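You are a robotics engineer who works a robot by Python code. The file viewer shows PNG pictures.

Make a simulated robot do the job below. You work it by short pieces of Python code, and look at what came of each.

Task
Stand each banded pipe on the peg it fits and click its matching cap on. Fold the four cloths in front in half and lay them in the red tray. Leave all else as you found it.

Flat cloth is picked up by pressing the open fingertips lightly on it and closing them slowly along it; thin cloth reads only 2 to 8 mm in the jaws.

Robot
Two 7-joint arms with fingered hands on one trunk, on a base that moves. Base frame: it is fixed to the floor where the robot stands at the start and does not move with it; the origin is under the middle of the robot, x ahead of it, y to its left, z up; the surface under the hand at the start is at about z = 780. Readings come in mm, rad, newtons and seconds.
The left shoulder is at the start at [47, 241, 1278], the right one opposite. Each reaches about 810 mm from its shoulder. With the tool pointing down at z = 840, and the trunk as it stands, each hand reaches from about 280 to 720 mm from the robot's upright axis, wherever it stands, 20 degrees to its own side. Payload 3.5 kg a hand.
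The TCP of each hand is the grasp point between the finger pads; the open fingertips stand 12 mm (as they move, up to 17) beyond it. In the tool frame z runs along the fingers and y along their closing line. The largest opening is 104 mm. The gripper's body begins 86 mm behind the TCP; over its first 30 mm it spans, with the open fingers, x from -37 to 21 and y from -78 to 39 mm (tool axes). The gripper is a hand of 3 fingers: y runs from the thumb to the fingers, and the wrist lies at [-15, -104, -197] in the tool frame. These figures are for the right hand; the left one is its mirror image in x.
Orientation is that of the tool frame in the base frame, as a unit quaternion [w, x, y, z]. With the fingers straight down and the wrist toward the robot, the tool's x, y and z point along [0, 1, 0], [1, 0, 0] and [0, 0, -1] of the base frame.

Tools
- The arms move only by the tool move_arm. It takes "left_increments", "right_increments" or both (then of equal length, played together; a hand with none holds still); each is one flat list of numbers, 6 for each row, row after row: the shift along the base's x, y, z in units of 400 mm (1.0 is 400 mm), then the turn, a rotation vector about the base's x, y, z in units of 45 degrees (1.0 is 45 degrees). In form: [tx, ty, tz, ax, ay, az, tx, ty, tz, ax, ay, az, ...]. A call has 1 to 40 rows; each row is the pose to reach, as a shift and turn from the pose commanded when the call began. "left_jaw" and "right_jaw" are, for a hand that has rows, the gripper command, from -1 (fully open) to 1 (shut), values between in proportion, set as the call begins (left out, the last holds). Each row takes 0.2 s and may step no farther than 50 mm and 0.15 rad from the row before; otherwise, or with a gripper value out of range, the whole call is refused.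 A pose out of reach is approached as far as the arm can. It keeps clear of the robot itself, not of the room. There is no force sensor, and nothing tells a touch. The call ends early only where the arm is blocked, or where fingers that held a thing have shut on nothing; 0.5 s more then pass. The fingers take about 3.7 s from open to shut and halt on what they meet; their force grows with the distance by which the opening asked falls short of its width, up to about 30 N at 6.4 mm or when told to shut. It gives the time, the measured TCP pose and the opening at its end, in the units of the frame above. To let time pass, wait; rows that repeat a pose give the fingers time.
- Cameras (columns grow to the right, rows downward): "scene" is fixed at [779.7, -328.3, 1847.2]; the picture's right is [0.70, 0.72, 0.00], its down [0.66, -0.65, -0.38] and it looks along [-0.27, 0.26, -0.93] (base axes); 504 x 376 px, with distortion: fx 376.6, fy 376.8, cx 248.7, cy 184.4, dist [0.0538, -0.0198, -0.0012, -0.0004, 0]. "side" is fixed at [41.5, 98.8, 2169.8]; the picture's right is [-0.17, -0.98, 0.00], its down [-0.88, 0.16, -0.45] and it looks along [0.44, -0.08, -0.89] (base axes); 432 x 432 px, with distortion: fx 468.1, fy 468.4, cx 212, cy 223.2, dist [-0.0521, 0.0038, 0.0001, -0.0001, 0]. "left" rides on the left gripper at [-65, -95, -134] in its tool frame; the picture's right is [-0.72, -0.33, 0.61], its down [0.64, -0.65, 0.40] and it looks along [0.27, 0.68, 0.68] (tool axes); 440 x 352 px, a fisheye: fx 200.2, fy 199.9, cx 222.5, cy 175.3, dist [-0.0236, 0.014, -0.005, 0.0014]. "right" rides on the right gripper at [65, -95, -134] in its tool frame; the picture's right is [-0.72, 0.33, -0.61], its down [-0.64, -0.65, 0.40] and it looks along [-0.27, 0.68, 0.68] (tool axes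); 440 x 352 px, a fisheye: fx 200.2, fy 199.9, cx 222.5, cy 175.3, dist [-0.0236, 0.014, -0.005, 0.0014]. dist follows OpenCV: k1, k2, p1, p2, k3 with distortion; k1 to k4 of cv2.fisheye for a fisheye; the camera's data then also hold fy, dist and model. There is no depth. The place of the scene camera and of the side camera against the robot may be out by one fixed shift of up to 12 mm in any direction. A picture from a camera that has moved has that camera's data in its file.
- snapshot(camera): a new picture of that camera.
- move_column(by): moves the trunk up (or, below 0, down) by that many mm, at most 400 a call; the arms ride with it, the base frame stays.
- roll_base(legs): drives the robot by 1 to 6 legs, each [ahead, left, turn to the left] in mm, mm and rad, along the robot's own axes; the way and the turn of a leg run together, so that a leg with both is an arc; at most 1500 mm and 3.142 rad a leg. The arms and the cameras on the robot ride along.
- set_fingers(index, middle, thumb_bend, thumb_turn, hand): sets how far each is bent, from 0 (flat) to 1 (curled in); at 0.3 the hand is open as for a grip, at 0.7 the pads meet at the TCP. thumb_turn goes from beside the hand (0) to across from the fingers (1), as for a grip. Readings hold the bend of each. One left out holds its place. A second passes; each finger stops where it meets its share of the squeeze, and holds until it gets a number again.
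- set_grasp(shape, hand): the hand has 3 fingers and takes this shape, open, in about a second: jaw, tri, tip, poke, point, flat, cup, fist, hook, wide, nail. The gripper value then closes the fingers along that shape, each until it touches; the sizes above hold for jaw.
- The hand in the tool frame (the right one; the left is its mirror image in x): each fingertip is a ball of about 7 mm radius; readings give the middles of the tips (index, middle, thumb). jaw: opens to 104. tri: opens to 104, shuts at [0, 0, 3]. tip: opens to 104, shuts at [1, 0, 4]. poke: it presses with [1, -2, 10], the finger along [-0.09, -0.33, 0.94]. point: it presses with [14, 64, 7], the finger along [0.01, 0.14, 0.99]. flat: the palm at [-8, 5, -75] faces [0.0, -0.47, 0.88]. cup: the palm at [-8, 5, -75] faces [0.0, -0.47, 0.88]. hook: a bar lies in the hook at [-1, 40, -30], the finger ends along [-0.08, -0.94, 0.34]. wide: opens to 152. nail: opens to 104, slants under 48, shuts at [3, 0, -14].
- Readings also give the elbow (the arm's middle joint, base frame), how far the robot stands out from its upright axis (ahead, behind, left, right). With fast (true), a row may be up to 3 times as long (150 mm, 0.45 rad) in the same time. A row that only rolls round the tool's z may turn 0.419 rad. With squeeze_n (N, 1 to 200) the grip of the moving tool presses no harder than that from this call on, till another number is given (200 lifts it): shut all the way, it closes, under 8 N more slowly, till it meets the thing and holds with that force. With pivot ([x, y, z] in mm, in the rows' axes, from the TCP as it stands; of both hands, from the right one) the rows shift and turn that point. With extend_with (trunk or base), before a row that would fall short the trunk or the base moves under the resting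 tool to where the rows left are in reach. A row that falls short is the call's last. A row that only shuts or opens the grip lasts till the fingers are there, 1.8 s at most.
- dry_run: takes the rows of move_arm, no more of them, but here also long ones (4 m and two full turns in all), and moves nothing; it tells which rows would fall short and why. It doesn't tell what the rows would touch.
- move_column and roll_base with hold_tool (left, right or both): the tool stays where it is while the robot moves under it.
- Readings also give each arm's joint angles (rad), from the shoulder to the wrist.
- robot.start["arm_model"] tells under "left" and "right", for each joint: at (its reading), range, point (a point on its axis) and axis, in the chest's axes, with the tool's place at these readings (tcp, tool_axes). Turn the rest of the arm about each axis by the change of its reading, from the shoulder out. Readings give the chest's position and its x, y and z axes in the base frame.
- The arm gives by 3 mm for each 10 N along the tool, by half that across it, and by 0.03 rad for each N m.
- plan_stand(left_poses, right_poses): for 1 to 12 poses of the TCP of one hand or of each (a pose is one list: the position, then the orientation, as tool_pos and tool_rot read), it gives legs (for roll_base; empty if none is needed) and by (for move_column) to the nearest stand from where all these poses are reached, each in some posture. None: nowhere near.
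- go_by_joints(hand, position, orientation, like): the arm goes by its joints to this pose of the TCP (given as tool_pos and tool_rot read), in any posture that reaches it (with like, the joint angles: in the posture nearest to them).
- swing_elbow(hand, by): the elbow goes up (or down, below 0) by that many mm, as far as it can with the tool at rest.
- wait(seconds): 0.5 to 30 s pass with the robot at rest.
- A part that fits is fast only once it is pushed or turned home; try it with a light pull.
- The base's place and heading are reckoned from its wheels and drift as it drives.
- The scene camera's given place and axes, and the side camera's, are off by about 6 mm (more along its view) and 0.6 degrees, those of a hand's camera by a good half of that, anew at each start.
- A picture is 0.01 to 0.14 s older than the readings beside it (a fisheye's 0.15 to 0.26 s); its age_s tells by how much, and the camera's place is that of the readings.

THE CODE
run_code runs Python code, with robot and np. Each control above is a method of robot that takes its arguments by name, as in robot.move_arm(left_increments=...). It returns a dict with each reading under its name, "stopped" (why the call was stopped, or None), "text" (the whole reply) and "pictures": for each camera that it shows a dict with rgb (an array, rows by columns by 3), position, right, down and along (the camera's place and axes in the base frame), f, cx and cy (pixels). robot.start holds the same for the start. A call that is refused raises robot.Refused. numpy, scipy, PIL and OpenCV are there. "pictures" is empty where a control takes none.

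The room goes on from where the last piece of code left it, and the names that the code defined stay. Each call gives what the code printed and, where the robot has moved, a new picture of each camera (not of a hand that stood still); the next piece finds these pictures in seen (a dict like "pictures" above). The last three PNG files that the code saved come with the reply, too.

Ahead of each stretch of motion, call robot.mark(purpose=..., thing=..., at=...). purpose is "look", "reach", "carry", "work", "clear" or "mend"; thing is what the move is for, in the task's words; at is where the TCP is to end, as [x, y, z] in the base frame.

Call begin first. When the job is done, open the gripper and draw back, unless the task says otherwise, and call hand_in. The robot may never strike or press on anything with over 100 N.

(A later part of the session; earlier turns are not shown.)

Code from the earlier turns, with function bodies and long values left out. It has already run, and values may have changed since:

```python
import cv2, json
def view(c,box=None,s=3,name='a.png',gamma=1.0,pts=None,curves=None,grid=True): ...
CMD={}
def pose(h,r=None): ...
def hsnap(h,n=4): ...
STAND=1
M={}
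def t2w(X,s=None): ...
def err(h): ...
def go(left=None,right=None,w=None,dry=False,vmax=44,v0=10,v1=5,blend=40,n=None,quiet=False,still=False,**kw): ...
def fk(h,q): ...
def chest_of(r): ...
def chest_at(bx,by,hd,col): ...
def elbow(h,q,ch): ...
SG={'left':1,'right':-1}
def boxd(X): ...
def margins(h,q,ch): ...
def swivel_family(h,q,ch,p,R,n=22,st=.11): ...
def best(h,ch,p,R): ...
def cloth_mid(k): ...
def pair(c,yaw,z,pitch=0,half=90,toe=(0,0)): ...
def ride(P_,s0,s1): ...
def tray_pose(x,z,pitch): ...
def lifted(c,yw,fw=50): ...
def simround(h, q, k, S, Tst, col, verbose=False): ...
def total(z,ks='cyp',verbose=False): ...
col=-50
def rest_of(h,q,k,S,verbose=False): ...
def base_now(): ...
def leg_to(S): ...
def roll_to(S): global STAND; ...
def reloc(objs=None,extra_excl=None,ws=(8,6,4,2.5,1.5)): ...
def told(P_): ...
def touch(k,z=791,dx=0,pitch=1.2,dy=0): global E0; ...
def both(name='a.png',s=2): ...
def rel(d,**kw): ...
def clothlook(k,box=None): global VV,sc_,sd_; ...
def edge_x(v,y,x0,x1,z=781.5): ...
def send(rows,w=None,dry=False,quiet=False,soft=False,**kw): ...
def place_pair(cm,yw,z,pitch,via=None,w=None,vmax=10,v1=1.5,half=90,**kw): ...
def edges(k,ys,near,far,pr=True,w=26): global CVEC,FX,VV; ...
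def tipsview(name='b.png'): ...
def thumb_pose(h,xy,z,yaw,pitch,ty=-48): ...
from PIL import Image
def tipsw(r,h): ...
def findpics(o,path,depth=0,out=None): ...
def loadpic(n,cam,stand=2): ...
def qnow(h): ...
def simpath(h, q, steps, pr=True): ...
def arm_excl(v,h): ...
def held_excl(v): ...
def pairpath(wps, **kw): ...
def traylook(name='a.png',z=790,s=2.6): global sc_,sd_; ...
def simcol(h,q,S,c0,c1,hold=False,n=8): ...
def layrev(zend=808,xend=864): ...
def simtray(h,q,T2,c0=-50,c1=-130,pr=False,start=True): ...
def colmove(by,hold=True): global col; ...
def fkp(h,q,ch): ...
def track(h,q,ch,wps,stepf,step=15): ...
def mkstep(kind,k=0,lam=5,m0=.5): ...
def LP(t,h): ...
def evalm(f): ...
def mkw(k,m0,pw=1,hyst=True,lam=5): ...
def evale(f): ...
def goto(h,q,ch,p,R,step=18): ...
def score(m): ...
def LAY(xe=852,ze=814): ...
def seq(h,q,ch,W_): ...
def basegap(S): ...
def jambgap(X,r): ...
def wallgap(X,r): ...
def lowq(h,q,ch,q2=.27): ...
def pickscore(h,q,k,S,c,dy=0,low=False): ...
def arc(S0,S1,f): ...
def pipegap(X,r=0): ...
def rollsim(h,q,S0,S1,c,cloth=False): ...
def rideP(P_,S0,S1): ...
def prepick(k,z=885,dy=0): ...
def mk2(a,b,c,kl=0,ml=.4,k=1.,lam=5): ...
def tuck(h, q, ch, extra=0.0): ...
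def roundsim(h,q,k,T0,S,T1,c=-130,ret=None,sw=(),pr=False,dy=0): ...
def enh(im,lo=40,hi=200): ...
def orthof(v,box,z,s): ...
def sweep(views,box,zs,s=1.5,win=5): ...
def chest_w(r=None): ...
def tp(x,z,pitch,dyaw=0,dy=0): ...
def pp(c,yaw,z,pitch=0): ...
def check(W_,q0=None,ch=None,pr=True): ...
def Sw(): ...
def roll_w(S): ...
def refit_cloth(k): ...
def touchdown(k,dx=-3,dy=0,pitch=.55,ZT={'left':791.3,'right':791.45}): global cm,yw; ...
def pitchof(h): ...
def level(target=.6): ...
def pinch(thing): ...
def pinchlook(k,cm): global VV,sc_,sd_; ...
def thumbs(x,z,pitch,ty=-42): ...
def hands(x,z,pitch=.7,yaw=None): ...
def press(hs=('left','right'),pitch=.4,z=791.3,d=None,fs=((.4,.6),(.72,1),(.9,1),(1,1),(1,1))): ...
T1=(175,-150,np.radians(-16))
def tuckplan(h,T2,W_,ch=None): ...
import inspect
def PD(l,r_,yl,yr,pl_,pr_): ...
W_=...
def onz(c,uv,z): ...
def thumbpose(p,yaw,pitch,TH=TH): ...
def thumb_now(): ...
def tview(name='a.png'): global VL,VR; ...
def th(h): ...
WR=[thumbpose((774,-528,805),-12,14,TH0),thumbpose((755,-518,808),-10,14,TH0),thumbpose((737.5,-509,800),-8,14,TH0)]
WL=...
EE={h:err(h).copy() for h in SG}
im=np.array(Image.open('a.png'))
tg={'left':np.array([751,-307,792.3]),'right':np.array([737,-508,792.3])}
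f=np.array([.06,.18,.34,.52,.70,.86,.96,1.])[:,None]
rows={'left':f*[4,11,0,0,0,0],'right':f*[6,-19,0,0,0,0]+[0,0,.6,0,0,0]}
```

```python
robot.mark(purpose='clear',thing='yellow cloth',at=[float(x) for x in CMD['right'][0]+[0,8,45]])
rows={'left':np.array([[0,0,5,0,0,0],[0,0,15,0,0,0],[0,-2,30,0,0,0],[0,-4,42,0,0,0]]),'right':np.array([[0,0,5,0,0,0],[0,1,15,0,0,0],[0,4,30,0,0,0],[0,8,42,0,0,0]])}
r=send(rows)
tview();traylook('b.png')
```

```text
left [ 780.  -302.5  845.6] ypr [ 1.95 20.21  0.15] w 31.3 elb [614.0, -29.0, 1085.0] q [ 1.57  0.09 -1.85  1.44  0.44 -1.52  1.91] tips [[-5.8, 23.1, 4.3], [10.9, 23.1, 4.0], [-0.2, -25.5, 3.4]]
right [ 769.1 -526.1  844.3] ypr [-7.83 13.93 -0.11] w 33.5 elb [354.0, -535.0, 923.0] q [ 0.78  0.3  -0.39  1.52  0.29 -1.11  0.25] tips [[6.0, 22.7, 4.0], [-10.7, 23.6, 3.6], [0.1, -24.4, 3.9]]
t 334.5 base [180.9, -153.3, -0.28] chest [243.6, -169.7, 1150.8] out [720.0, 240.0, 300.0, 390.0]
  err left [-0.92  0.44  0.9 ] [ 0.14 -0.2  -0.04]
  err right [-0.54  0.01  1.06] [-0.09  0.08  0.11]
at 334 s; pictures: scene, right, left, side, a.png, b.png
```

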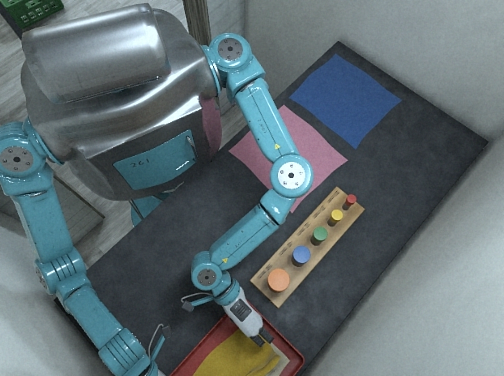

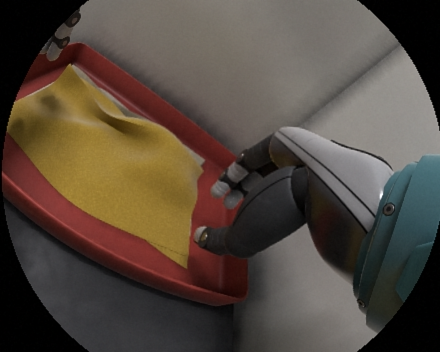

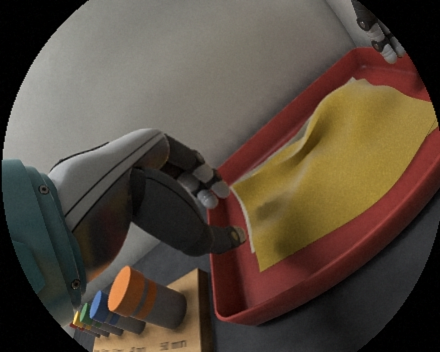

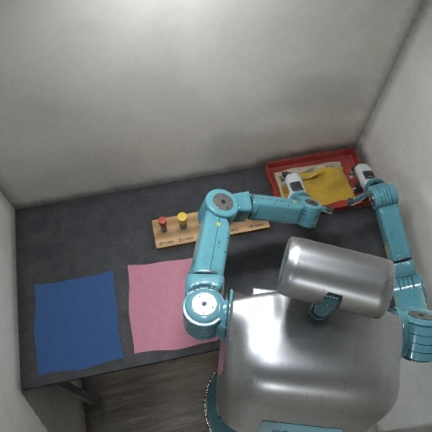

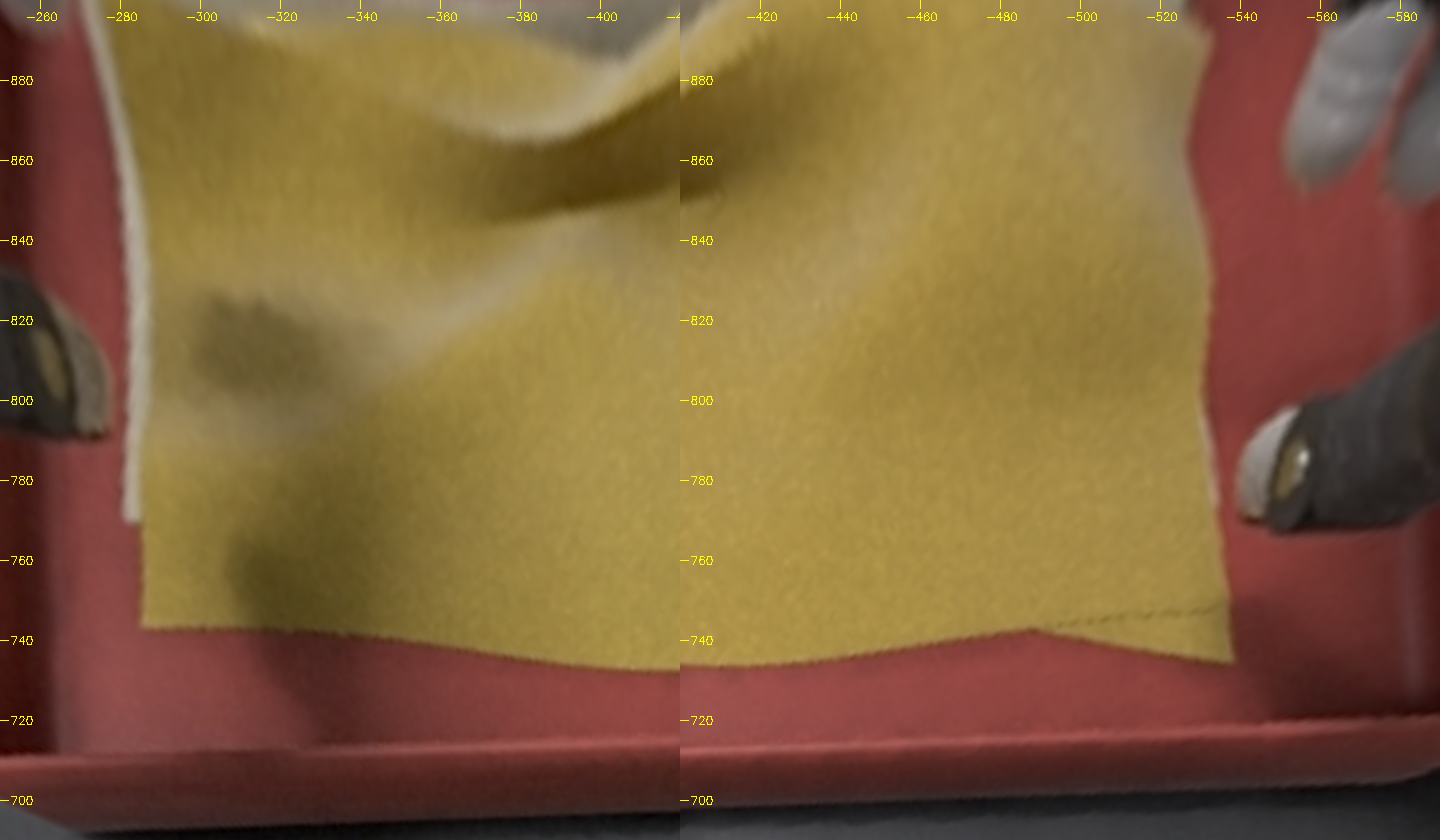

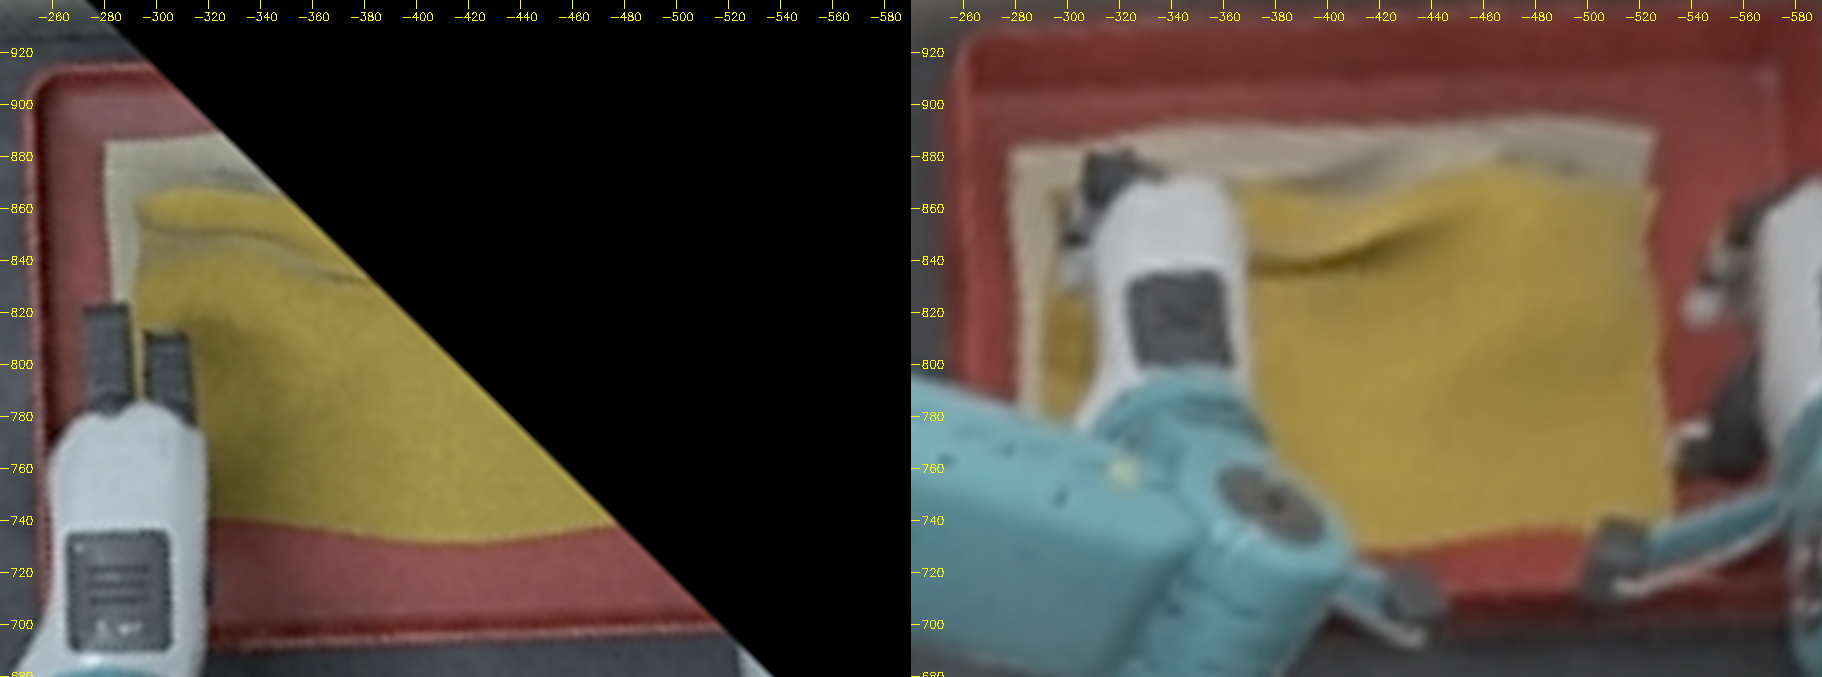

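```python
print(M['Kp'].reshape(4,2),M['Kb'].reshape(4,2),M['Ky'].reshape(4,2),cloth_mid('p'),cloth_mid('b'))
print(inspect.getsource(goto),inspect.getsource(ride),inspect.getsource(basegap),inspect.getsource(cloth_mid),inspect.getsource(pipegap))
import time
def roundsim2(h,q,k,T0,S,T1,ret,sw=(),pr=False,c=-130):
    cc,yy=cloth_mid(k);out=[]
    def st(nm,res):
        q,s,m=res;out.append((s,nm))
        if pr: print('  ',h[0],nm,round(s),{k:round(float(v),2) for k,v in m.items()},q[:4].round(2))
        if h[0]+':'+nm in sw:
            q2=tuck(h,q,ch)
            if pr: print('     swing',(ch[1]@(fk(h,q2)[2][3]-fk(h,q)[2][3])).round(0),q2[:4].round(2))
            q=q2
        return q
    ch=chest_at(*T0,c)
    for i,P_ in enumerate(ret): q=st('ret' if i==len(ret)-1 else 'ret0',goto(h,q,ch,*P_[h]))
    s_=rollsim(h,q,T0,S,c);ch=chest_at(*S,c);q=st('roll',(q,*s_))
    q=st('pre',goto(h,q,ch,*pp(cc,yy,830,0)[h]))
    q=st('pick',goto(h,q,ch,*pp(cc,yy,792,0)[h]))
    q=st('lift',goto(h,q,ch,*pp(cc,yy,870,0)[h]))
    q=st('lift2',goto(h,q,ch,*ride(LAY()[0][h],T1,S)))
    s_=rollsim(h,q,S,T1,c,True);ch=chest_at(*T1,c);q=st('roll2',(q,*s_))
    for P_ in [W_[1]]+LAY(838,825)[2:]: q=st('lay',goto(h,q,ch,*P_[h]))
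    return min(out),q
HALF=96
T0=Sw();RET=[tp(690,915,8,-6,14)]
t0=time.time()
for S in[(-25,40,np.radians(14))]:
    for h in SG: print(roundsim2(h,qnow(h),'p',T0,S,T1,RET,sw=('r:lift2',),pr=True))
print(time.time()-t0)
```

```text
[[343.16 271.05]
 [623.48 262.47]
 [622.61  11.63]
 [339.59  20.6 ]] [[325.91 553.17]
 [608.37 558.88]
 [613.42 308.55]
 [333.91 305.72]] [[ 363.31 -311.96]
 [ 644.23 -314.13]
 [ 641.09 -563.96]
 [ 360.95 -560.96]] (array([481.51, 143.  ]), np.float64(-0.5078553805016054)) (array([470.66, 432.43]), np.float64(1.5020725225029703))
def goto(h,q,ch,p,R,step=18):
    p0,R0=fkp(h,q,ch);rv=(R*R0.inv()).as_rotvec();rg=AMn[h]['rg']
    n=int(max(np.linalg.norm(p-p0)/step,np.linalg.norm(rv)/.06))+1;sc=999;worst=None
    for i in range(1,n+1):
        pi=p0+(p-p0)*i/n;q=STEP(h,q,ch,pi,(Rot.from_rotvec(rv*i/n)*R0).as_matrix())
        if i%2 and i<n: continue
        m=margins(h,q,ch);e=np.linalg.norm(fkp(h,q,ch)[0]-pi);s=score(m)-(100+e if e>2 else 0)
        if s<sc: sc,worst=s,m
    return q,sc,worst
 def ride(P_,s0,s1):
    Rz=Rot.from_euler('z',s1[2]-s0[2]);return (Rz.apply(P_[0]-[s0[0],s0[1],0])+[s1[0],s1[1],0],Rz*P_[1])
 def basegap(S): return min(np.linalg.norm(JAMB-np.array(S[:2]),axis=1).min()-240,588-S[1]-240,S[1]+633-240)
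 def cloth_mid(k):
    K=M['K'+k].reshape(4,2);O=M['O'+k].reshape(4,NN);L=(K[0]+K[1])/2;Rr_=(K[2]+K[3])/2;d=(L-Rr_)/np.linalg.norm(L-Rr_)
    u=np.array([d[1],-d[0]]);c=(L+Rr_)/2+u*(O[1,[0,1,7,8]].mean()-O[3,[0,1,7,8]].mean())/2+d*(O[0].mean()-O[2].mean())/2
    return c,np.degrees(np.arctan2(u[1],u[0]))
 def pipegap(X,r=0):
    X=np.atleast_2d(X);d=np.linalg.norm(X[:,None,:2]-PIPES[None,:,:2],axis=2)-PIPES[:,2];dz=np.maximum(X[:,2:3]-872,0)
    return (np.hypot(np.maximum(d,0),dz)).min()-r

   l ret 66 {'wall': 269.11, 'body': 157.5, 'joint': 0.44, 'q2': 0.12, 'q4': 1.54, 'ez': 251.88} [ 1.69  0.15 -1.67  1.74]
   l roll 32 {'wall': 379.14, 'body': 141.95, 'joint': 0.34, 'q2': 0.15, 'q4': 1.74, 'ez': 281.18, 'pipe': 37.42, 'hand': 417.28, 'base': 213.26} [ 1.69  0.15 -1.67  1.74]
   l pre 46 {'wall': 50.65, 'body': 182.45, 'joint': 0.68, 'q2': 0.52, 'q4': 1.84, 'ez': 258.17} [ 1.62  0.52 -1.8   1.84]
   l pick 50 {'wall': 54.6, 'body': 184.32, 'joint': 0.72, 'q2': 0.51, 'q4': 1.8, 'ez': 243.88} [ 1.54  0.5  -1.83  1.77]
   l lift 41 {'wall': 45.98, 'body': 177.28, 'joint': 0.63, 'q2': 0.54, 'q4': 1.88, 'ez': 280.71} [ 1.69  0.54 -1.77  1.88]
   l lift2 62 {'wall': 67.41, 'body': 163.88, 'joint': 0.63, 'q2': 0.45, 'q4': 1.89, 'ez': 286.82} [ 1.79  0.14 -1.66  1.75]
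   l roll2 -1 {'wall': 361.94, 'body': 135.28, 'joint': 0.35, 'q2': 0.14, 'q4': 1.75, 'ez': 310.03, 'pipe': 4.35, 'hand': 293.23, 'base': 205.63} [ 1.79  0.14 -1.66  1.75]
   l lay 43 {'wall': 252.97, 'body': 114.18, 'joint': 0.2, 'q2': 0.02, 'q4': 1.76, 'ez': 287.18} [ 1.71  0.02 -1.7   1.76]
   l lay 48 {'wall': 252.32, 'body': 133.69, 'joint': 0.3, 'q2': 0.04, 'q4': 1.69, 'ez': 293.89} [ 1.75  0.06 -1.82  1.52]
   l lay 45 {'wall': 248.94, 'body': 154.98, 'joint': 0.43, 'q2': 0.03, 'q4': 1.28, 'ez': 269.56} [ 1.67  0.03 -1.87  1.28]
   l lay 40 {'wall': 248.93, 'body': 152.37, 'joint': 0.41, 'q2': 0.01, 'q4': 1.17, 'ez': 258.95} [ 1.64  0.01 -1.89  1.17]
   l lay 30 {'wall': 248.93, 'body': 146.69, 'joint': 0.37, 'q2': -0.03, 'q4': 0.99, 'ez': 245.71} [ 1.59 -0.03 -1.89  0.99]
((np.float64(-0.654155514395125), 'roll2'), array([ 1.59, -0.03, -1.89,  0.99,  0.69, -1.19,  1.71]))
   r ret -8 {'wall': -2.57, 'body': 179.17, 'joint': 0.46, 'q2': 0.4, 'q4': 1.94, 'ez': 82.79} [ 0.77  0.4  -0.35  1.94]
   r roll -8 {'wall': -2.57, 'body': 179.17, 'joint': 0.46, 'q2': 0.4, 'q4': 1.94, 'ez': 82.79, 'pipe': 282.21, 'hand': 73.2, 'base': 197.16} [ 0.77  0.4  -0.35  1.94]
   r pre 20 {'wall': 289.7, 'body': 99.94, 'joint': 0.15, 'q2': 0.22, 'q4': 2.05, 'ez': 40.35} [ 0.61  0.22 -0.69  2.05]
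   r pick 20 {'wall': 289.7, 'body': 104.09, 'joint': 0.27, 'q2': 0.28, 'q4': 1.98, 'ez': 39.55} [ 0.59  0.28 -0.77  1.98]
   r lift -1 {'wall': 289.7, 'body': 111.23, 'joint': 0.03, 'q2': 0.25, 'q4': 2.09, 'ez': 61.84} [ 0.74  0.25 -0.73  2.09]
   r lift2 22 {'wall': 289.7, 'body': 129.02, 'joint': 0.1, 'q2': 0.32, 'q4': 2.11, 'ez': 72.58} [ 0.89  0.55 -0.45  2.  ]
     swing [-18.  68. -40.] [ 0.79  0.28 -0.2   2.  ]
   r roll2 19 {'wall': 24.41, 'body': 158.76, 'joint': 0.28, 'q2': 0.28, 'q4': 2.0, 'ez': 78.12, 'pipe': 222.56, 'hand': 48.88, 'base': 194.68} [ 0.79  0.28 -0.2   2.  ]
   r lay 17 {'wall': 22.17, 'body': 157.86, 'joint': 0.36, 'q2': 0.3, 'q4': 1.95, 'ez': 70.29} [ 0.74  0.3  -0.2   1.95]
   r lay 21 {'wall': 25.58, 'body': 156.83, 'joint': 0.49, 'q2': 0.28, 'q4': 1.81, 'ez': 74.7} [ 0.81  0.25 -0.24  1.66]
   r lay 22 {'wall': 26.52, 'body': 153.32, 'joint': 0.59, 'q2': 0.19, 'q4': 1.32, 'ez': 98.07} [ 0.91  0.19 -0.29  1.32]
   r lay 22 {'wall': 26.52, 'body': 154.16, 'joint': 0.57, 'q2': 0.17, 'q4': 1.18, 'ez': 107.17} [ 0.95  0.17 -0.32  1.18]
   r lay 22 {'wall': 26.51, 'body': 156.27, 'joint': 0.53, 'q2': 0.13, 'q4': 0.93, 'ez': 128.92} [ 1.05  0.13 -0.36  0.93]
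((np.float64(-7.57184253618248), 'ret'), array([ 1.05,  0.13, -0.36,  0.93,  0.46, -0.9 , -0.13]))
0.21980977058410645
at 334 s; pictures: none, as the robot has not moved
```

```python
CP=PD((646,-315,952),(673,-506,952),1,-4,6,8)
COMB=[PD((630,-316,908),(673,-507,915),4,-3,4,7),PD((666,-316,898),(692,-509,905),4,-1,6,8),PD((733,-318,888),(737,-511,890),2,1,9,10)]
def roundsim3(h,q,k,T0,S,T1,ret,sw=(),pr=False,c=-130,mid=None,xe=838,ze=825):
    cc,yy=cloth_mid(k);out=[]
    def st(nm,res):
        q,s,m=res;out.append((round(s),nm))
        if pr: print('  ',h[0],nm,round(s),{k:round(float(v),2) for k,v in m.items()},q[:4].round(2))
        if h[0]+':'+nm in sw:
            q2=tuck(h,q,ch)
            if pr: print('     swing',(ch[1]@(fk(h,q2)[2][3]-fk(h,q)[2][3])).round(0),q2[:4].round(2))
            q=q2
        return q
    ch=chest_at(*T0,c)
    for i,P_ in enumerate(ret): q=st('ret' if i==len(ret)-1 else 'ret0',goto(h,q,ch,*P_[h]))
    s_=rollsim(h,q,T0,S,c);ch=chest_at(*S,c);q=st('roll',(q,*s_))
    q=st('pre0',goto(h,q,ch,*pp(cc+[60,0],yy,900,4)[h]))
    q=st('pre',goto(h,q,ch,*pp(cc,yy,820,0)[h]))
    q=st('pick',goto(h,q,ch,*pp(cc,yy,792,0)[h]))
    q=st('lift',goto(h,q,ch,*pp(cc,yy,870,3)[h]))
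    q=st('lift2',goto(h,q,ch,*ride(CP[h],T1,S)))
    s_=rollsim(h,q,S,T1,c,True);ch=chest_at(*T1,c);q=st('roll2',(q,*s_))
    for P_ in COMB+LAY(xe,ze)[3:]: q=st('lay',goto(h,q,ch,*P_[h]))
    return min(out),q
RET=[PD((760,-305,885),(764,-510,885),0,-9,14,12),PD((735,-305,925),(752,-485,925),-4,-10,10,12)]
res=[]
for sx in(-80,-60,-40,-20):
  for sy in(0,20,40,60):
    for a in(6,10,14,18,22):
        S=(sx,sy,np.radians(a));o=[roundsim3(h,qnow(h),'p',T0,S,T1,RET,sw=('r:lift2',))[0] for h in SG];res.append((min(o)[0],sorted(o)[1][0],sx,sy,a,o))
res.sort(key=lambda x:(-x[0],-x[1]))
for x in res[:16]: print(x)
```

```text
(18, 30, -80, 0, 22, [(30, 'lay'), (18, 'ret0')])
(18, 30, -80, 20, 14, [(30, 'lay'), (18, 'ret0')])
(18, 30, -80, 20, 18, [(30, 'lay'), (18, 'ret0')])
(18, 30, -80, 40, 14, [(30, 'lay'), (18, 'ret0')])
(18, 30, -80, 40, 18, [(30, 'lay'), (18, 'ret0')])
(18, 30, -80, 60, 14, [(30, 'lay'), (18, 'ret0')])
(18, 30, -60, 0, 18, [(30, 'lay'), (18, 'ret0')])
(18, 30, -60, 20, 14, [(30, 'lay'), (18, 'ret0')])
(18, 30, -60, 20, 18, [(30, 'lay'), (18, 'ret0')])
(18, 30, -60, 40, 14, [(30, 'lay'), (18, 'ret0')])
(18, 30, -60, 40, 18, [(30, 'lay'), (18, 'ret0')])
(18, 30, -60, 60, 14, [(30, 'lay'), (18, 'ret0')])
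(18, 29, -80, 0, 6, [(29, 'lay'), (18, 'ret0')])
(18, 29, -80, 0, 14, [(29, 'lay'), (18, 'ret0')])
(18, 29, -80, 20, 6, [(29, 'lay'), (18, 'ret0')])
(18, 29, -80, 20, 10, [(29, 'lay'), (18, 'ret0')])
at 334 s; pictures: none, as the robot has not moved
```

```python
SP=(-58,30,np.radians(16))
for h in SG: print(roundsim3(h,qnow(h),'p',T0,SP,T1,RET,sw=('r:lift2',),pr=True)[0])
cc,yy=cloth_mid('p')
robot.mark(purpose='reach',thing='pink cloth',at=[float(x) for x in told(pp(cc,yy,792)['right'])[0]])
r=pairpath(RET,w={h:68 for h in SG},vmax=30,v0=12,v1=6,blend=20)
for h in SG:
    s,m=rollsim(h,qnow(h),Sw(),SP,col);print(h,round(s),{k:round(float(v),1) for k,v in m.items()})
```

```text
l ret0 67 {'wall': 266.97, 'body': 160.37, 'joint': 0.47, 'q2': 0.12, 'q4': 1.51, 'ez': 256.58} [ 1.65  0.13 -1.76  1.53]
   l ret 78 {'wall': 274.24, 'body': 157.64, 'joint': 0.44, 'q2': 0.16, 'q4': 1.62, 'ez': 281.0} [ 1.72  0.18 -1.68  1.65]
   l roll 36 {'wall': 372.79, 'body': 156.21, 'joint': 0.42, 'q2': 0.18, 'q4': 1.65, 'ez': 288.67, 'pipe': 41.18, 'hand': 375.31, 'base': 203.53} [ 1.72  0.18 -1.68  1.65]
   l pre0 75 {'wall': 79.58, 'body': 165.4, 'joint': 0.56, 'q2': 0.23, 'q4': 1.64, 'ez': 288.19} [ 1.7   0.35 -1.69  1.46]
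   l pre 68 {'wall': 73.46, 'body': 196.62, 'joint': 0.8, 'q2': 0.43, 'q4': 1.63, 'ez': 246.19} [ 1.57  0.43 -1.76  1.63]
   l pick 74 {'wall': 78.71, 'body': 197.33, 'joint': 0.79, 'q2': 0.41, 'q4': 1.58, 'ez': 230.73} [ 1.52  0.41 -1.78  1.58]
   l lift 57 {'wall': 61.91, 'body': 189.11, 'joint': 0.78, 'q2': 0.47, 'q4': 1.73, 'ez': 269.57} [ 1.65  0.47 -1.72  1.73]
   l lift2 40 {'wall': 79.58, 'body': 113.04, 'joint': 0.16, 'q2': 0.06, 'q4': 1.78, 'ez': 302.52} [ 1.76  0.06 -1.61  1.78]
   l roll2 40 {'wall': 79.58, 'body': 113.04, 'joint': 0.16, 'q2': 0.06, 'q4': 1.78, 'ez': 302.52, 'pipe': 207.6, 'hand': 405.22, 'base': 133.78} [ 1.76  0.06 -1.61  1.78]
   l lay 41 {'wall': 252.05, 'body': 112.56, 'joint': 0.2, 'q2': 0.02, 'q4': 1.76, 'ez': 287.13} [ 1.71  0.02 -1.7   1.76]
   l lay 44 {'wall': 250.99, 'body': 129.47, 'joint': 0.27, 'q2': 0.03, 'q4': 1.7, 'ez': 291.94} [ 1.74  0.03 -1.77  1.68]
   l lay 49 {'wall': 250.32, 'body': 142.45, 'joint': 0.39, 'q2': 0.05, 'q4': 1.59, 'ez': 294.19} [ 1.74  0.05 -1.83  1.5 ]
   l lay 45 {'wall': 248.94, 'body': 154.58, 'joint': 0.43, 'q2': 0.03, 'q4': 1.28, 'ez': 271.33} [ 1.68  0.03 -1.88  1.28]
   l lay 39 {'wall': 248.93, 'body': 152.05, 'joint': 0.41, 'q2': 0.01, 'q4': 1.17, 'ez': 260.54} [ 1.64  0.01 -1.9   1.17]
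   l lay 30 {'wall': 248.93, 'body': 146.48, 'joint': 0.37, 'q2': -0.03, 'q4': 0.99, 'ez': 246.98} [ 1.6  -0.03 -1.9   0.99]
(30, 'lay')
   r ret0 18 {'wall': 23.07, 'body': 161.8, 'joint': 0.69, 'q2': 0.29, 'q4': 1.57, 'ez': 85.48} [ 0.86  0.28 -0.4   1.59]
   r ret 23 {'wall': 27.51, 'body': 161.45, 'joint': 0.61, 'q2': 0.26, 'q4': 1.67, 'ez': 93.85} [ 0.9   0.25 -0.41  1.71]
   r roll 25 {'wall': 29.69, 'body': 160.82, 'joint': 0.56, 'q2': 0.25, 'q4': 1.71, 'ez': 96.4, 'pipe': 268.51, 'hand': 83.99, 'base': 197.16} [ 0.9   0.25 -0.41  1.71]
   r pre0 45 {'wall': 268.54, 'body': 140.61, 'joint': 0.18, 'q2': 0.18, 'q4': 1.84, 'ez': 82.8} [ 0.85  0.18 -0.55  1.84]
   r pre 31 {'wall': 268.54, 'body': 120.34, 'joint': 0.23, 'q2': 0.26, 'q4': 1.93, 'ez': 50.82} [ 0.67  0.26 -0.68  1.93]
   r pick 26 {'wall': 268.54, 'body': 118.94, 'joint': 0.31, 'q2': 0.28, 'q4': 1.89, 'ez': 46.19} [ 0.64  0.28 -0.71  1.89]
   r lift 24 {'wall': 268.54, 'body': 124.77, 'joint': 0.11, 'q2': 0.26, 'q4': 2.02, 'ez': 64.52} [ 0.75  0.26 -0.69  2.02]
   r lift2 43 {'wall': 268.54, 'body': 139.26, 'joint': 0.17, 'q2': 0.33, 'q4': 2.05, 'ez': 73.62} [ 0.89  0.54 -0.42  1.98]
     swing [-20.  69. -38.] [ 0.79  0.26 -0.17  1.98]
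   r roll2 23 {'wall': 27.94, 'body': 156.49, 'joint': 0.28, 'q2': 0.26, 'q4': 1.98, 'ez': 78.64, 'pipe': 222.93, 'hand': 48.01, 'base': 194.68} [ 0.79  0.26 -0.17  1.98]
   r lay 23 {'wall': 28.41, 'body': 153.17, 'joint': 0.34, 'q2': 0.27, 'q4': 1.96, 'ez': 69.67} [ 0.72  0.28 -0.18  1.95]
   r lay 25 {'wall': 29.74, 'body': 151.53, 'joint': 0.46, 'q2': 0.27, 'q4': 1.86, 'ez': 67.62} [ 0.73  0.27 -0.19  1.86]
   r lay 24 {'wall': 29.25, 'body': 151.2, 'joint': 0.62, 'q2': 0.24, 'q4': 1.66, 'ez': 77.65} [ 0.8   0.24 -0.22  1.66]
   r lay 22 {'wall': 26.52, 'body': 153.07, 'joint': 0.59, 'q2': 0.19, 'q4': 1.32, 'ez': 97.95} [ 0.91  0.19 -0.29  1.32]
   r lay 22 {'wall': 26.52, 'body': 154.08, 'joint': 0.57, 'q2': 0.17, 'q4': 1.18, 'ez': 107.13} [ 0.95  0.17 -0.32  1.18]
   r lay 22 {'wall': 26.51, 'body': 156.25, 'joint': 0.53, 'q2': 0.13, 'q4': 0.93, 'ez': 128.91} [ 1.05  0.13 -0.36  0.93]
(18, 'ret0')
left [ 736.9 -308.   926.2] ypr [-3.9   9.99 -0.07] w 68.8 elb [626.0, -6.0, 1134.0] q [ 1.72  0.17 -1.68  1.65  0.72 -1.58  1.74] tips [[-6.6, 41.5, 3.9], [11.5, 40.1, 4.8], [-0.3, -41.4, 2.9]]
right [ 754.2 -489.   925.7] ypr [-9.79 12.21  0.07] w 66.1 elb [382.0, -528.0, 942.0] q [ 0.89  0.25 -0.41  1.71  0.25 -1.44  0.35] tips [[5.7, 41.2, 3.8], [-10.6, 41.4, 3.3], [0.0, -41.1, 3.2]]
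t 335.9 base [180.9, -153.3, -0.282] chest [243.6, -169.8, 1150.7] out [710.0, 240.0, 320.0, 370.0]
  err left [-1.34  0.58  1.2 ] [-0.06  0.02  0.05]
  err right [-1.15 -0.43  0.7 ] [ 0.03 -0.22  0.19]
left 36 {'wall': 371.9, 'body': 156.0, 'joint': 0.4, 'q2': 0.2, 'q4': 1.6, 'ez': 288.2, 'pipe': 41.0, 'hand': 374.6, 'base': 203.5}
right 24 {'wall': 28.7, 'body': 161.1, 'joint': 0.6, 'q2': 0.3, 'q4': 1.7, 'ez': 95.3, 'pipe': 270.9, 'hand': 81.3, 'base': 197.2}
at 336 s; pictures: scene, right, left, side
```

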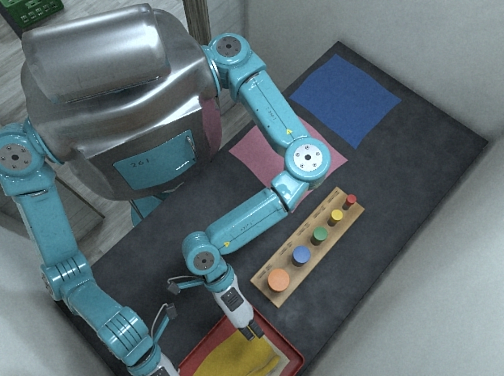

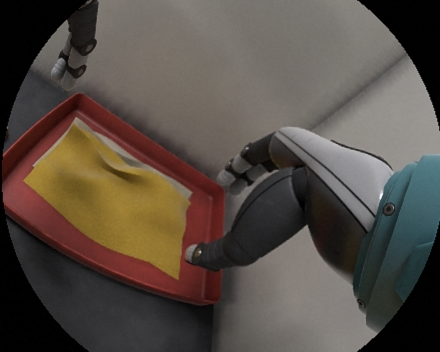

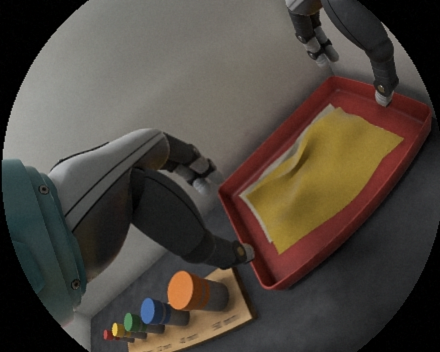

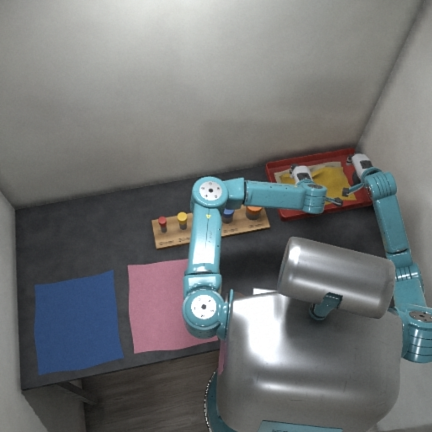

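```python
TVL,TVR=hsnap('left',3),hsnap('right',3);TVL.update(cam='left',stand=STAND);TVR.update(cam='right',stand=STAND)
r=roll_w(SP)
out=reloc(['board','Kp','Kb'])
print(Sw(),[ (h,t2w(pose(h)[0]).round(1)) for h in SG])
traylook('b.png')
```

```text
leg [-239.36  181.16    0.56]
left [503.8 164.7 926.1] ypr [26.43 10.05 -0.11] w 68.8 elb [256.0, 369.1, 1134.0] q [ 1.72  0.17 -1.68  1.65  0.72 -1.58  1.74] tips [[-6.6, 41.5, 3.9], [11.5, 40.1, 4.8], [-0.3, -41.4, 2.9]]
right [609.2  17.4 925.5] ypr [20.48 12.2  -0.06] w 66.1 elb [307.0, -204.0, 941.0] q [ 0.89  0.25 -0.41  1.71  0.25 -1.44  0.35] tips [[5.7, 41.2, 3.8], [-10.6, 41.4, 3.3], [0.0, -41.1, 3.2]]
t 338.2 base [-54.4, 18.5, 0.245] chest [7.7, 35.6, 1150.7] out [710.0, 240.0, 320.0, 370.0]
median res px [0.15, 0.18]
median res px [0.08, 0.08]
drift [-3.06 15.69 14.37] [0.56 0.53 0.  ] [array([0.39, 0.32, 0.29]), array([-0.51,  0.34,  0.42])]
(-57.64651545328786, 23.349339178482804, 0.2585525863494967) [('left', array([498.4, 177.6, 926.1])), ('right', array([605.9,  31.8, 925.5]))]
at 338 s; pictures: scene, right, left, side, a.png, b.png
```

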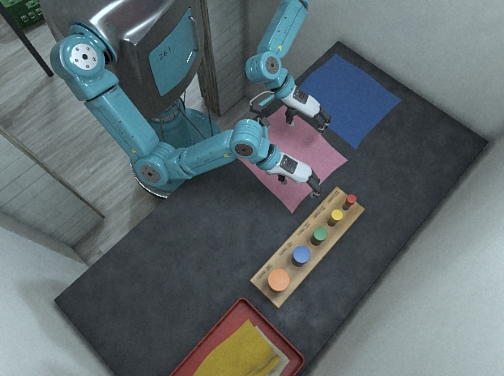

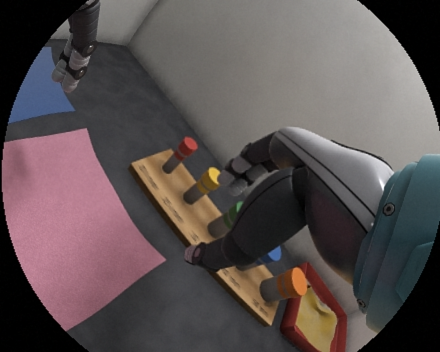

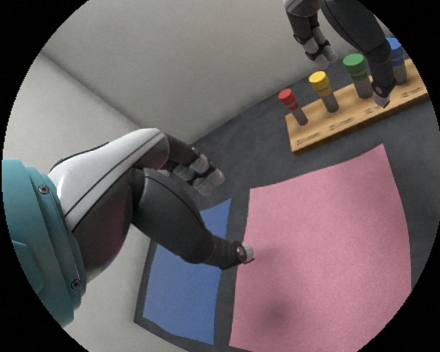

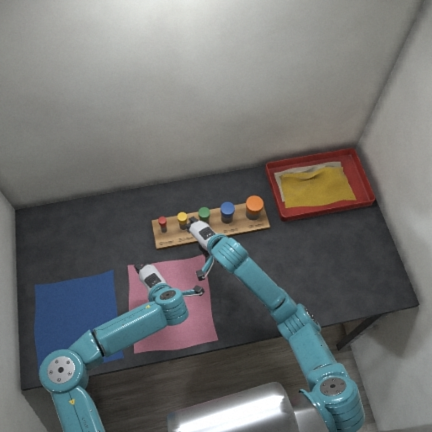

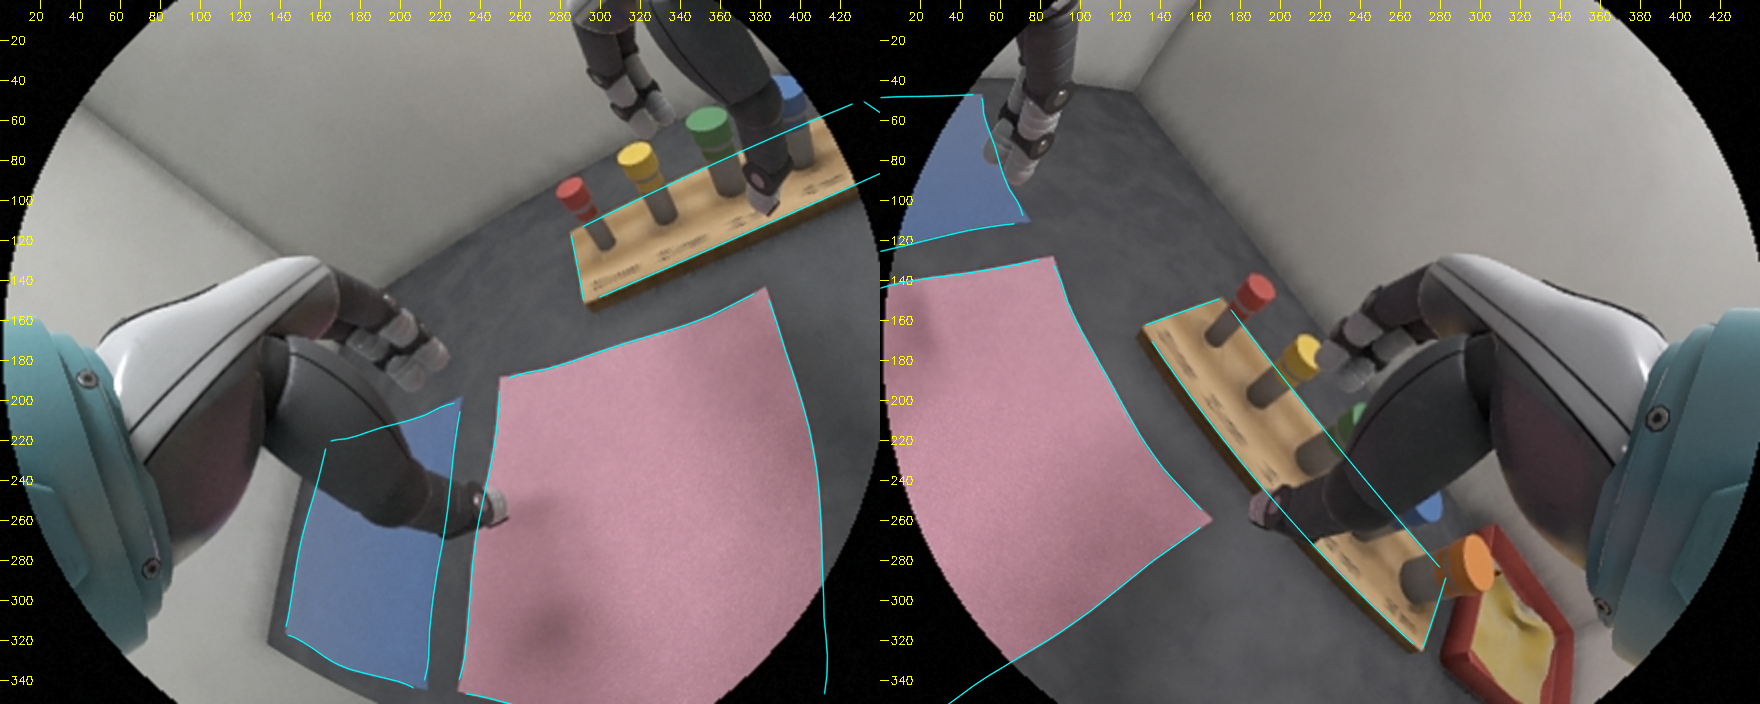

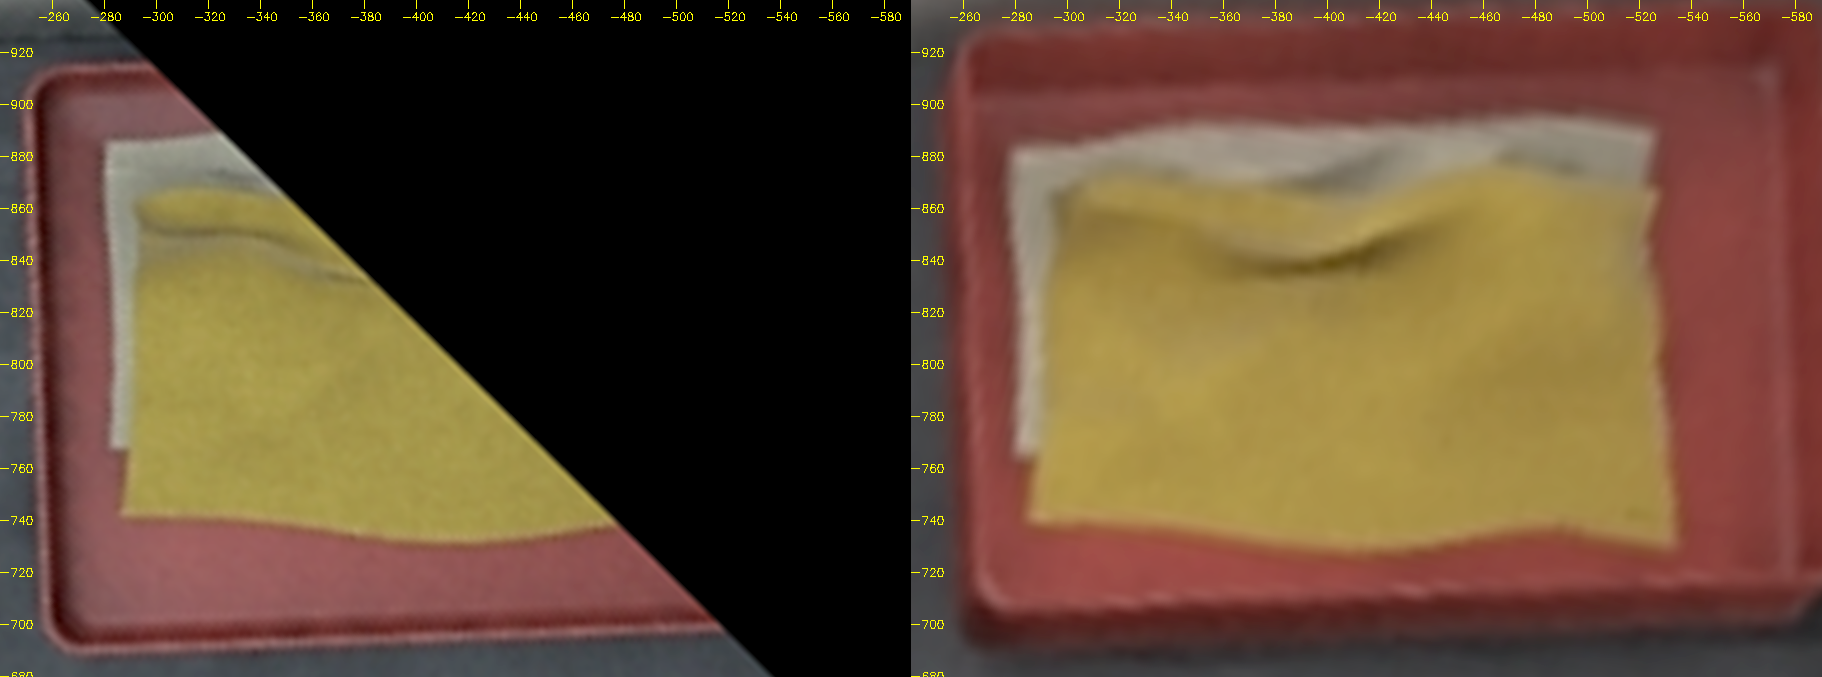

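```python
cm,yw=cloth_mid('p');HALF=96
Wd=[pp(cm+[8,-3],yw-1,842,1),pp(cm,yw,806,.4)]
print(check(Wd)[0])
r=pairpath(Wd,vmax=34,v0=10,v1=4,blend=30,still=True)
EE={h:err(h).copy() for h in SG}
for h in SG: print(h,pitchof(h),t2w(tipsw(r,h)[3]).round(1).tolist())
refit_cloth('p')
```

```text
chk left 71 {'wall': 75.77, 'body': 200.61, 'joint': 0.79, 'q2': 0.46, 'q4': 1.64, 'ez': 263.08} q [ 1.56  0.46 -1.8   1.63  0.73 -0.96  1.24]
  chk right 34 {'wall': 258.22, 'body': 119.56, 'joint': 0.29, 'q2': 0.25, 'q4': 1.87, 'ez': 53.68} q [ 0.69  0.25 -0.75  1.87 -0.02 -1.72  0.98]
33.67802027496327
left [489.5 226.4 806.2] ypr [-1.46  0.49 -0.16] w 68.8 elb [209.0, 447.0, 1086.0] q [ 1.55  0.46 -1.78  1.63  0.73 -0.97  1.23] tips [[-6.6, 41.5, 3.9], [11.5, 40.1, 4.8], [-0.3, -41.4, 2.9]]
right [485.6  34.4 806. ] ypr [-1.46  0.48  0.17] w 66.1 elb [250.0, -201.0, 893.0] q [ 0.66  0.22 -0.7   1.87 -0.05 -1.71  0.94] tips [[5.7, 41.2, 3.8], [-10.6, 41.4, 3.3], [0.0, -41.1, 3.2]]
t 341.2 base [-54.9, 18.7, 0.245] chest [7.6, 35.7, 1150.7] out [650.0, 240.0, 420.0, 360.0]
  err left [0.85 0.03 0.2 ] [-0.16 -0.08 -0.13]
  err right [ 1.41 -0.02  0.  ] [ 0.17 -0.09 -0.13]
left 0.48822453596193116 [[524.7, 232.0, 802.7], [523.5, 250.1, 801.7], [441.8, 239.2, 802.9]]
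right 0.48409859621385853 [[523.4, 52.3, 802.6], [523.4, 36.0, 803.0], [441.0, 47.5, 802.5]]
median res px [0.13, 0.19]
[[ 0.89 -0.73]
 [ 2.53 -0.31]
 [ 1.5  -0.31]
 [ 2.29 -0.89]] (array([483.31, 142.44]), np.float64(-0.4659563431461832))
at 341 s; pictures: scene, right, left, side, a.png
```

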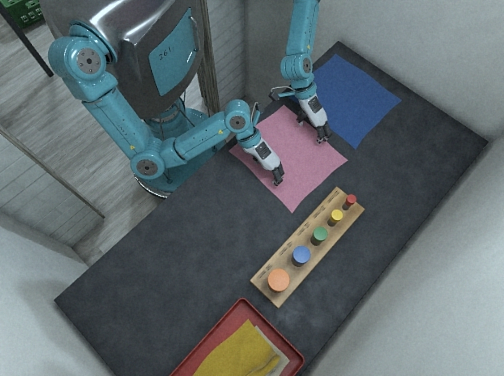

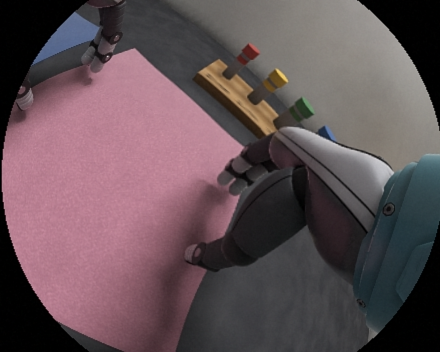

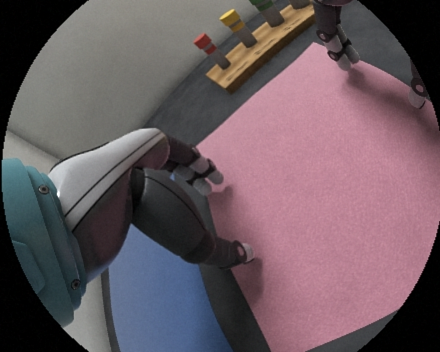

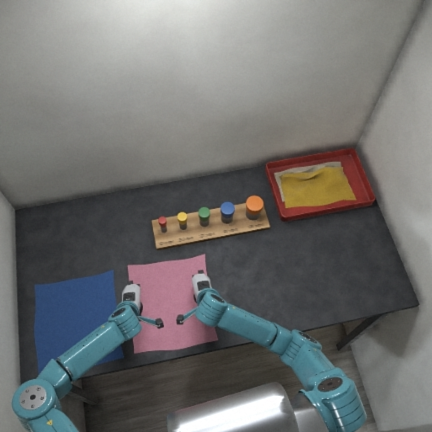

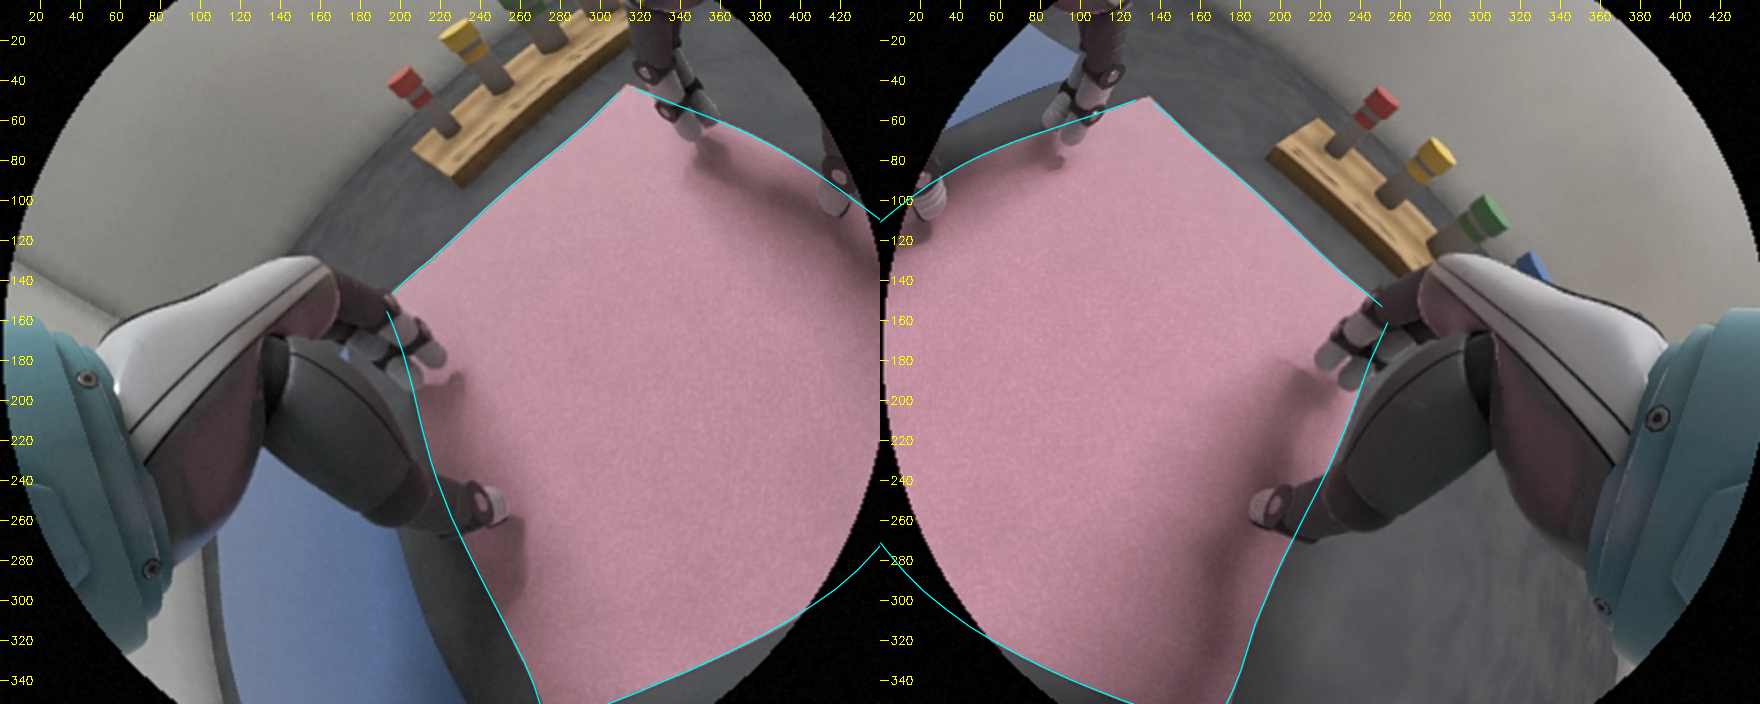

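```python
def touchdown2(k,pitch={'left':.45,'right':.2},ZT={'left':790.9,'right':791.0},d=(0,0)):
    global cm,yw
    cm,yw=cloth_mid(k);cm=cm+d;rows={}
    for h in SG:
        pe=(pose(h)[1]*CMD[h][1].inv()).as_rotvec()*[0,1,0]*.7
        P_=told(pp(cm,yw,ZT[h],pitch[h])[h]);d_=P_[0]-EE[h]-CMD[h][0];rv=(P_[1]*CMD[h][1].inv()).as_rotvec()-pe
        rows[h]=np.array([np.r_[d_[:2]*g,d_[2]*f,rv*g] for f,g in ((.3,.45),(.58,.85),(.78,1),(.9,1),(.96,1),(1,1),(1,1))])
    r=send(rows)
    for h in SG: print(h,'give',err(h)-EE[h],t2w(tipsw(r,h)[3]).round(1).tolist())
    return r
r=touchdown2('p')
VV={h:hsnap(h,3) for h in SG}
Image.fromarray(np.vstack([np.hstack([view(VV['left'],(320,20,440,130),7,None,.9),view(VV['right'],(10,20,130,130),7,None,.9)]),np.hstack([view(VV['left'],(170,160,290,280),7,None,.9),view(VV['right'],(160,160,280,280),7,None,.9)])])).save('a.png')
```

```text
left [490.3 226.1 792.1] ypr [-1.3   0.73 -0.07] w 68.9 elb [211.0, 443.0, 1081.0] q [ 1.53  0.45 -1.81  1.6   0.7  -0.94  1.25] tips [[-6.6, 41.5, 3.9], [11.5, 40.1, 4.8], [-0.3, -41.4, 2.9]]
right [486.1  33.9 792.5] ypr [-1.46  0.33 -0.16] w 66.1 elb [246.0, -202.0, 891.0] q [ 0.64  0.22 -0.71  1.83 -0.06 -1.68  0.94] tips [[5.7, 41.2, 3.8], [-10.6, 41.4, 3.3], [0.0, -41.1, 3.2]]
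t 342.7 base [-54.9, 18.7, 0.245] chest [7.0, 35.6, 1151.0] out [650.0, 240.0, 420.0, 360.0]
  err left [0.78 0.35 1.4 ] [-0.08 -0.34 -0.01]
  err right [1.46 0.05 1.5 ] [-0.16 -0.18 -0.17]
left give [-0.07  0.32  1.2 ] [[525.5, 231.8, 788.7], [524.3, 249.9, 787.8], [442.7, 238.8, 788.7]]
right give [0.05 0.07 1.5 ] [[523.9, 51.7, 788.9], [523.9, 35.4, 789.5], [441.5, 47.0, 789.1]]
at 343 s; pictures: scene, right, left, side, a.png
```

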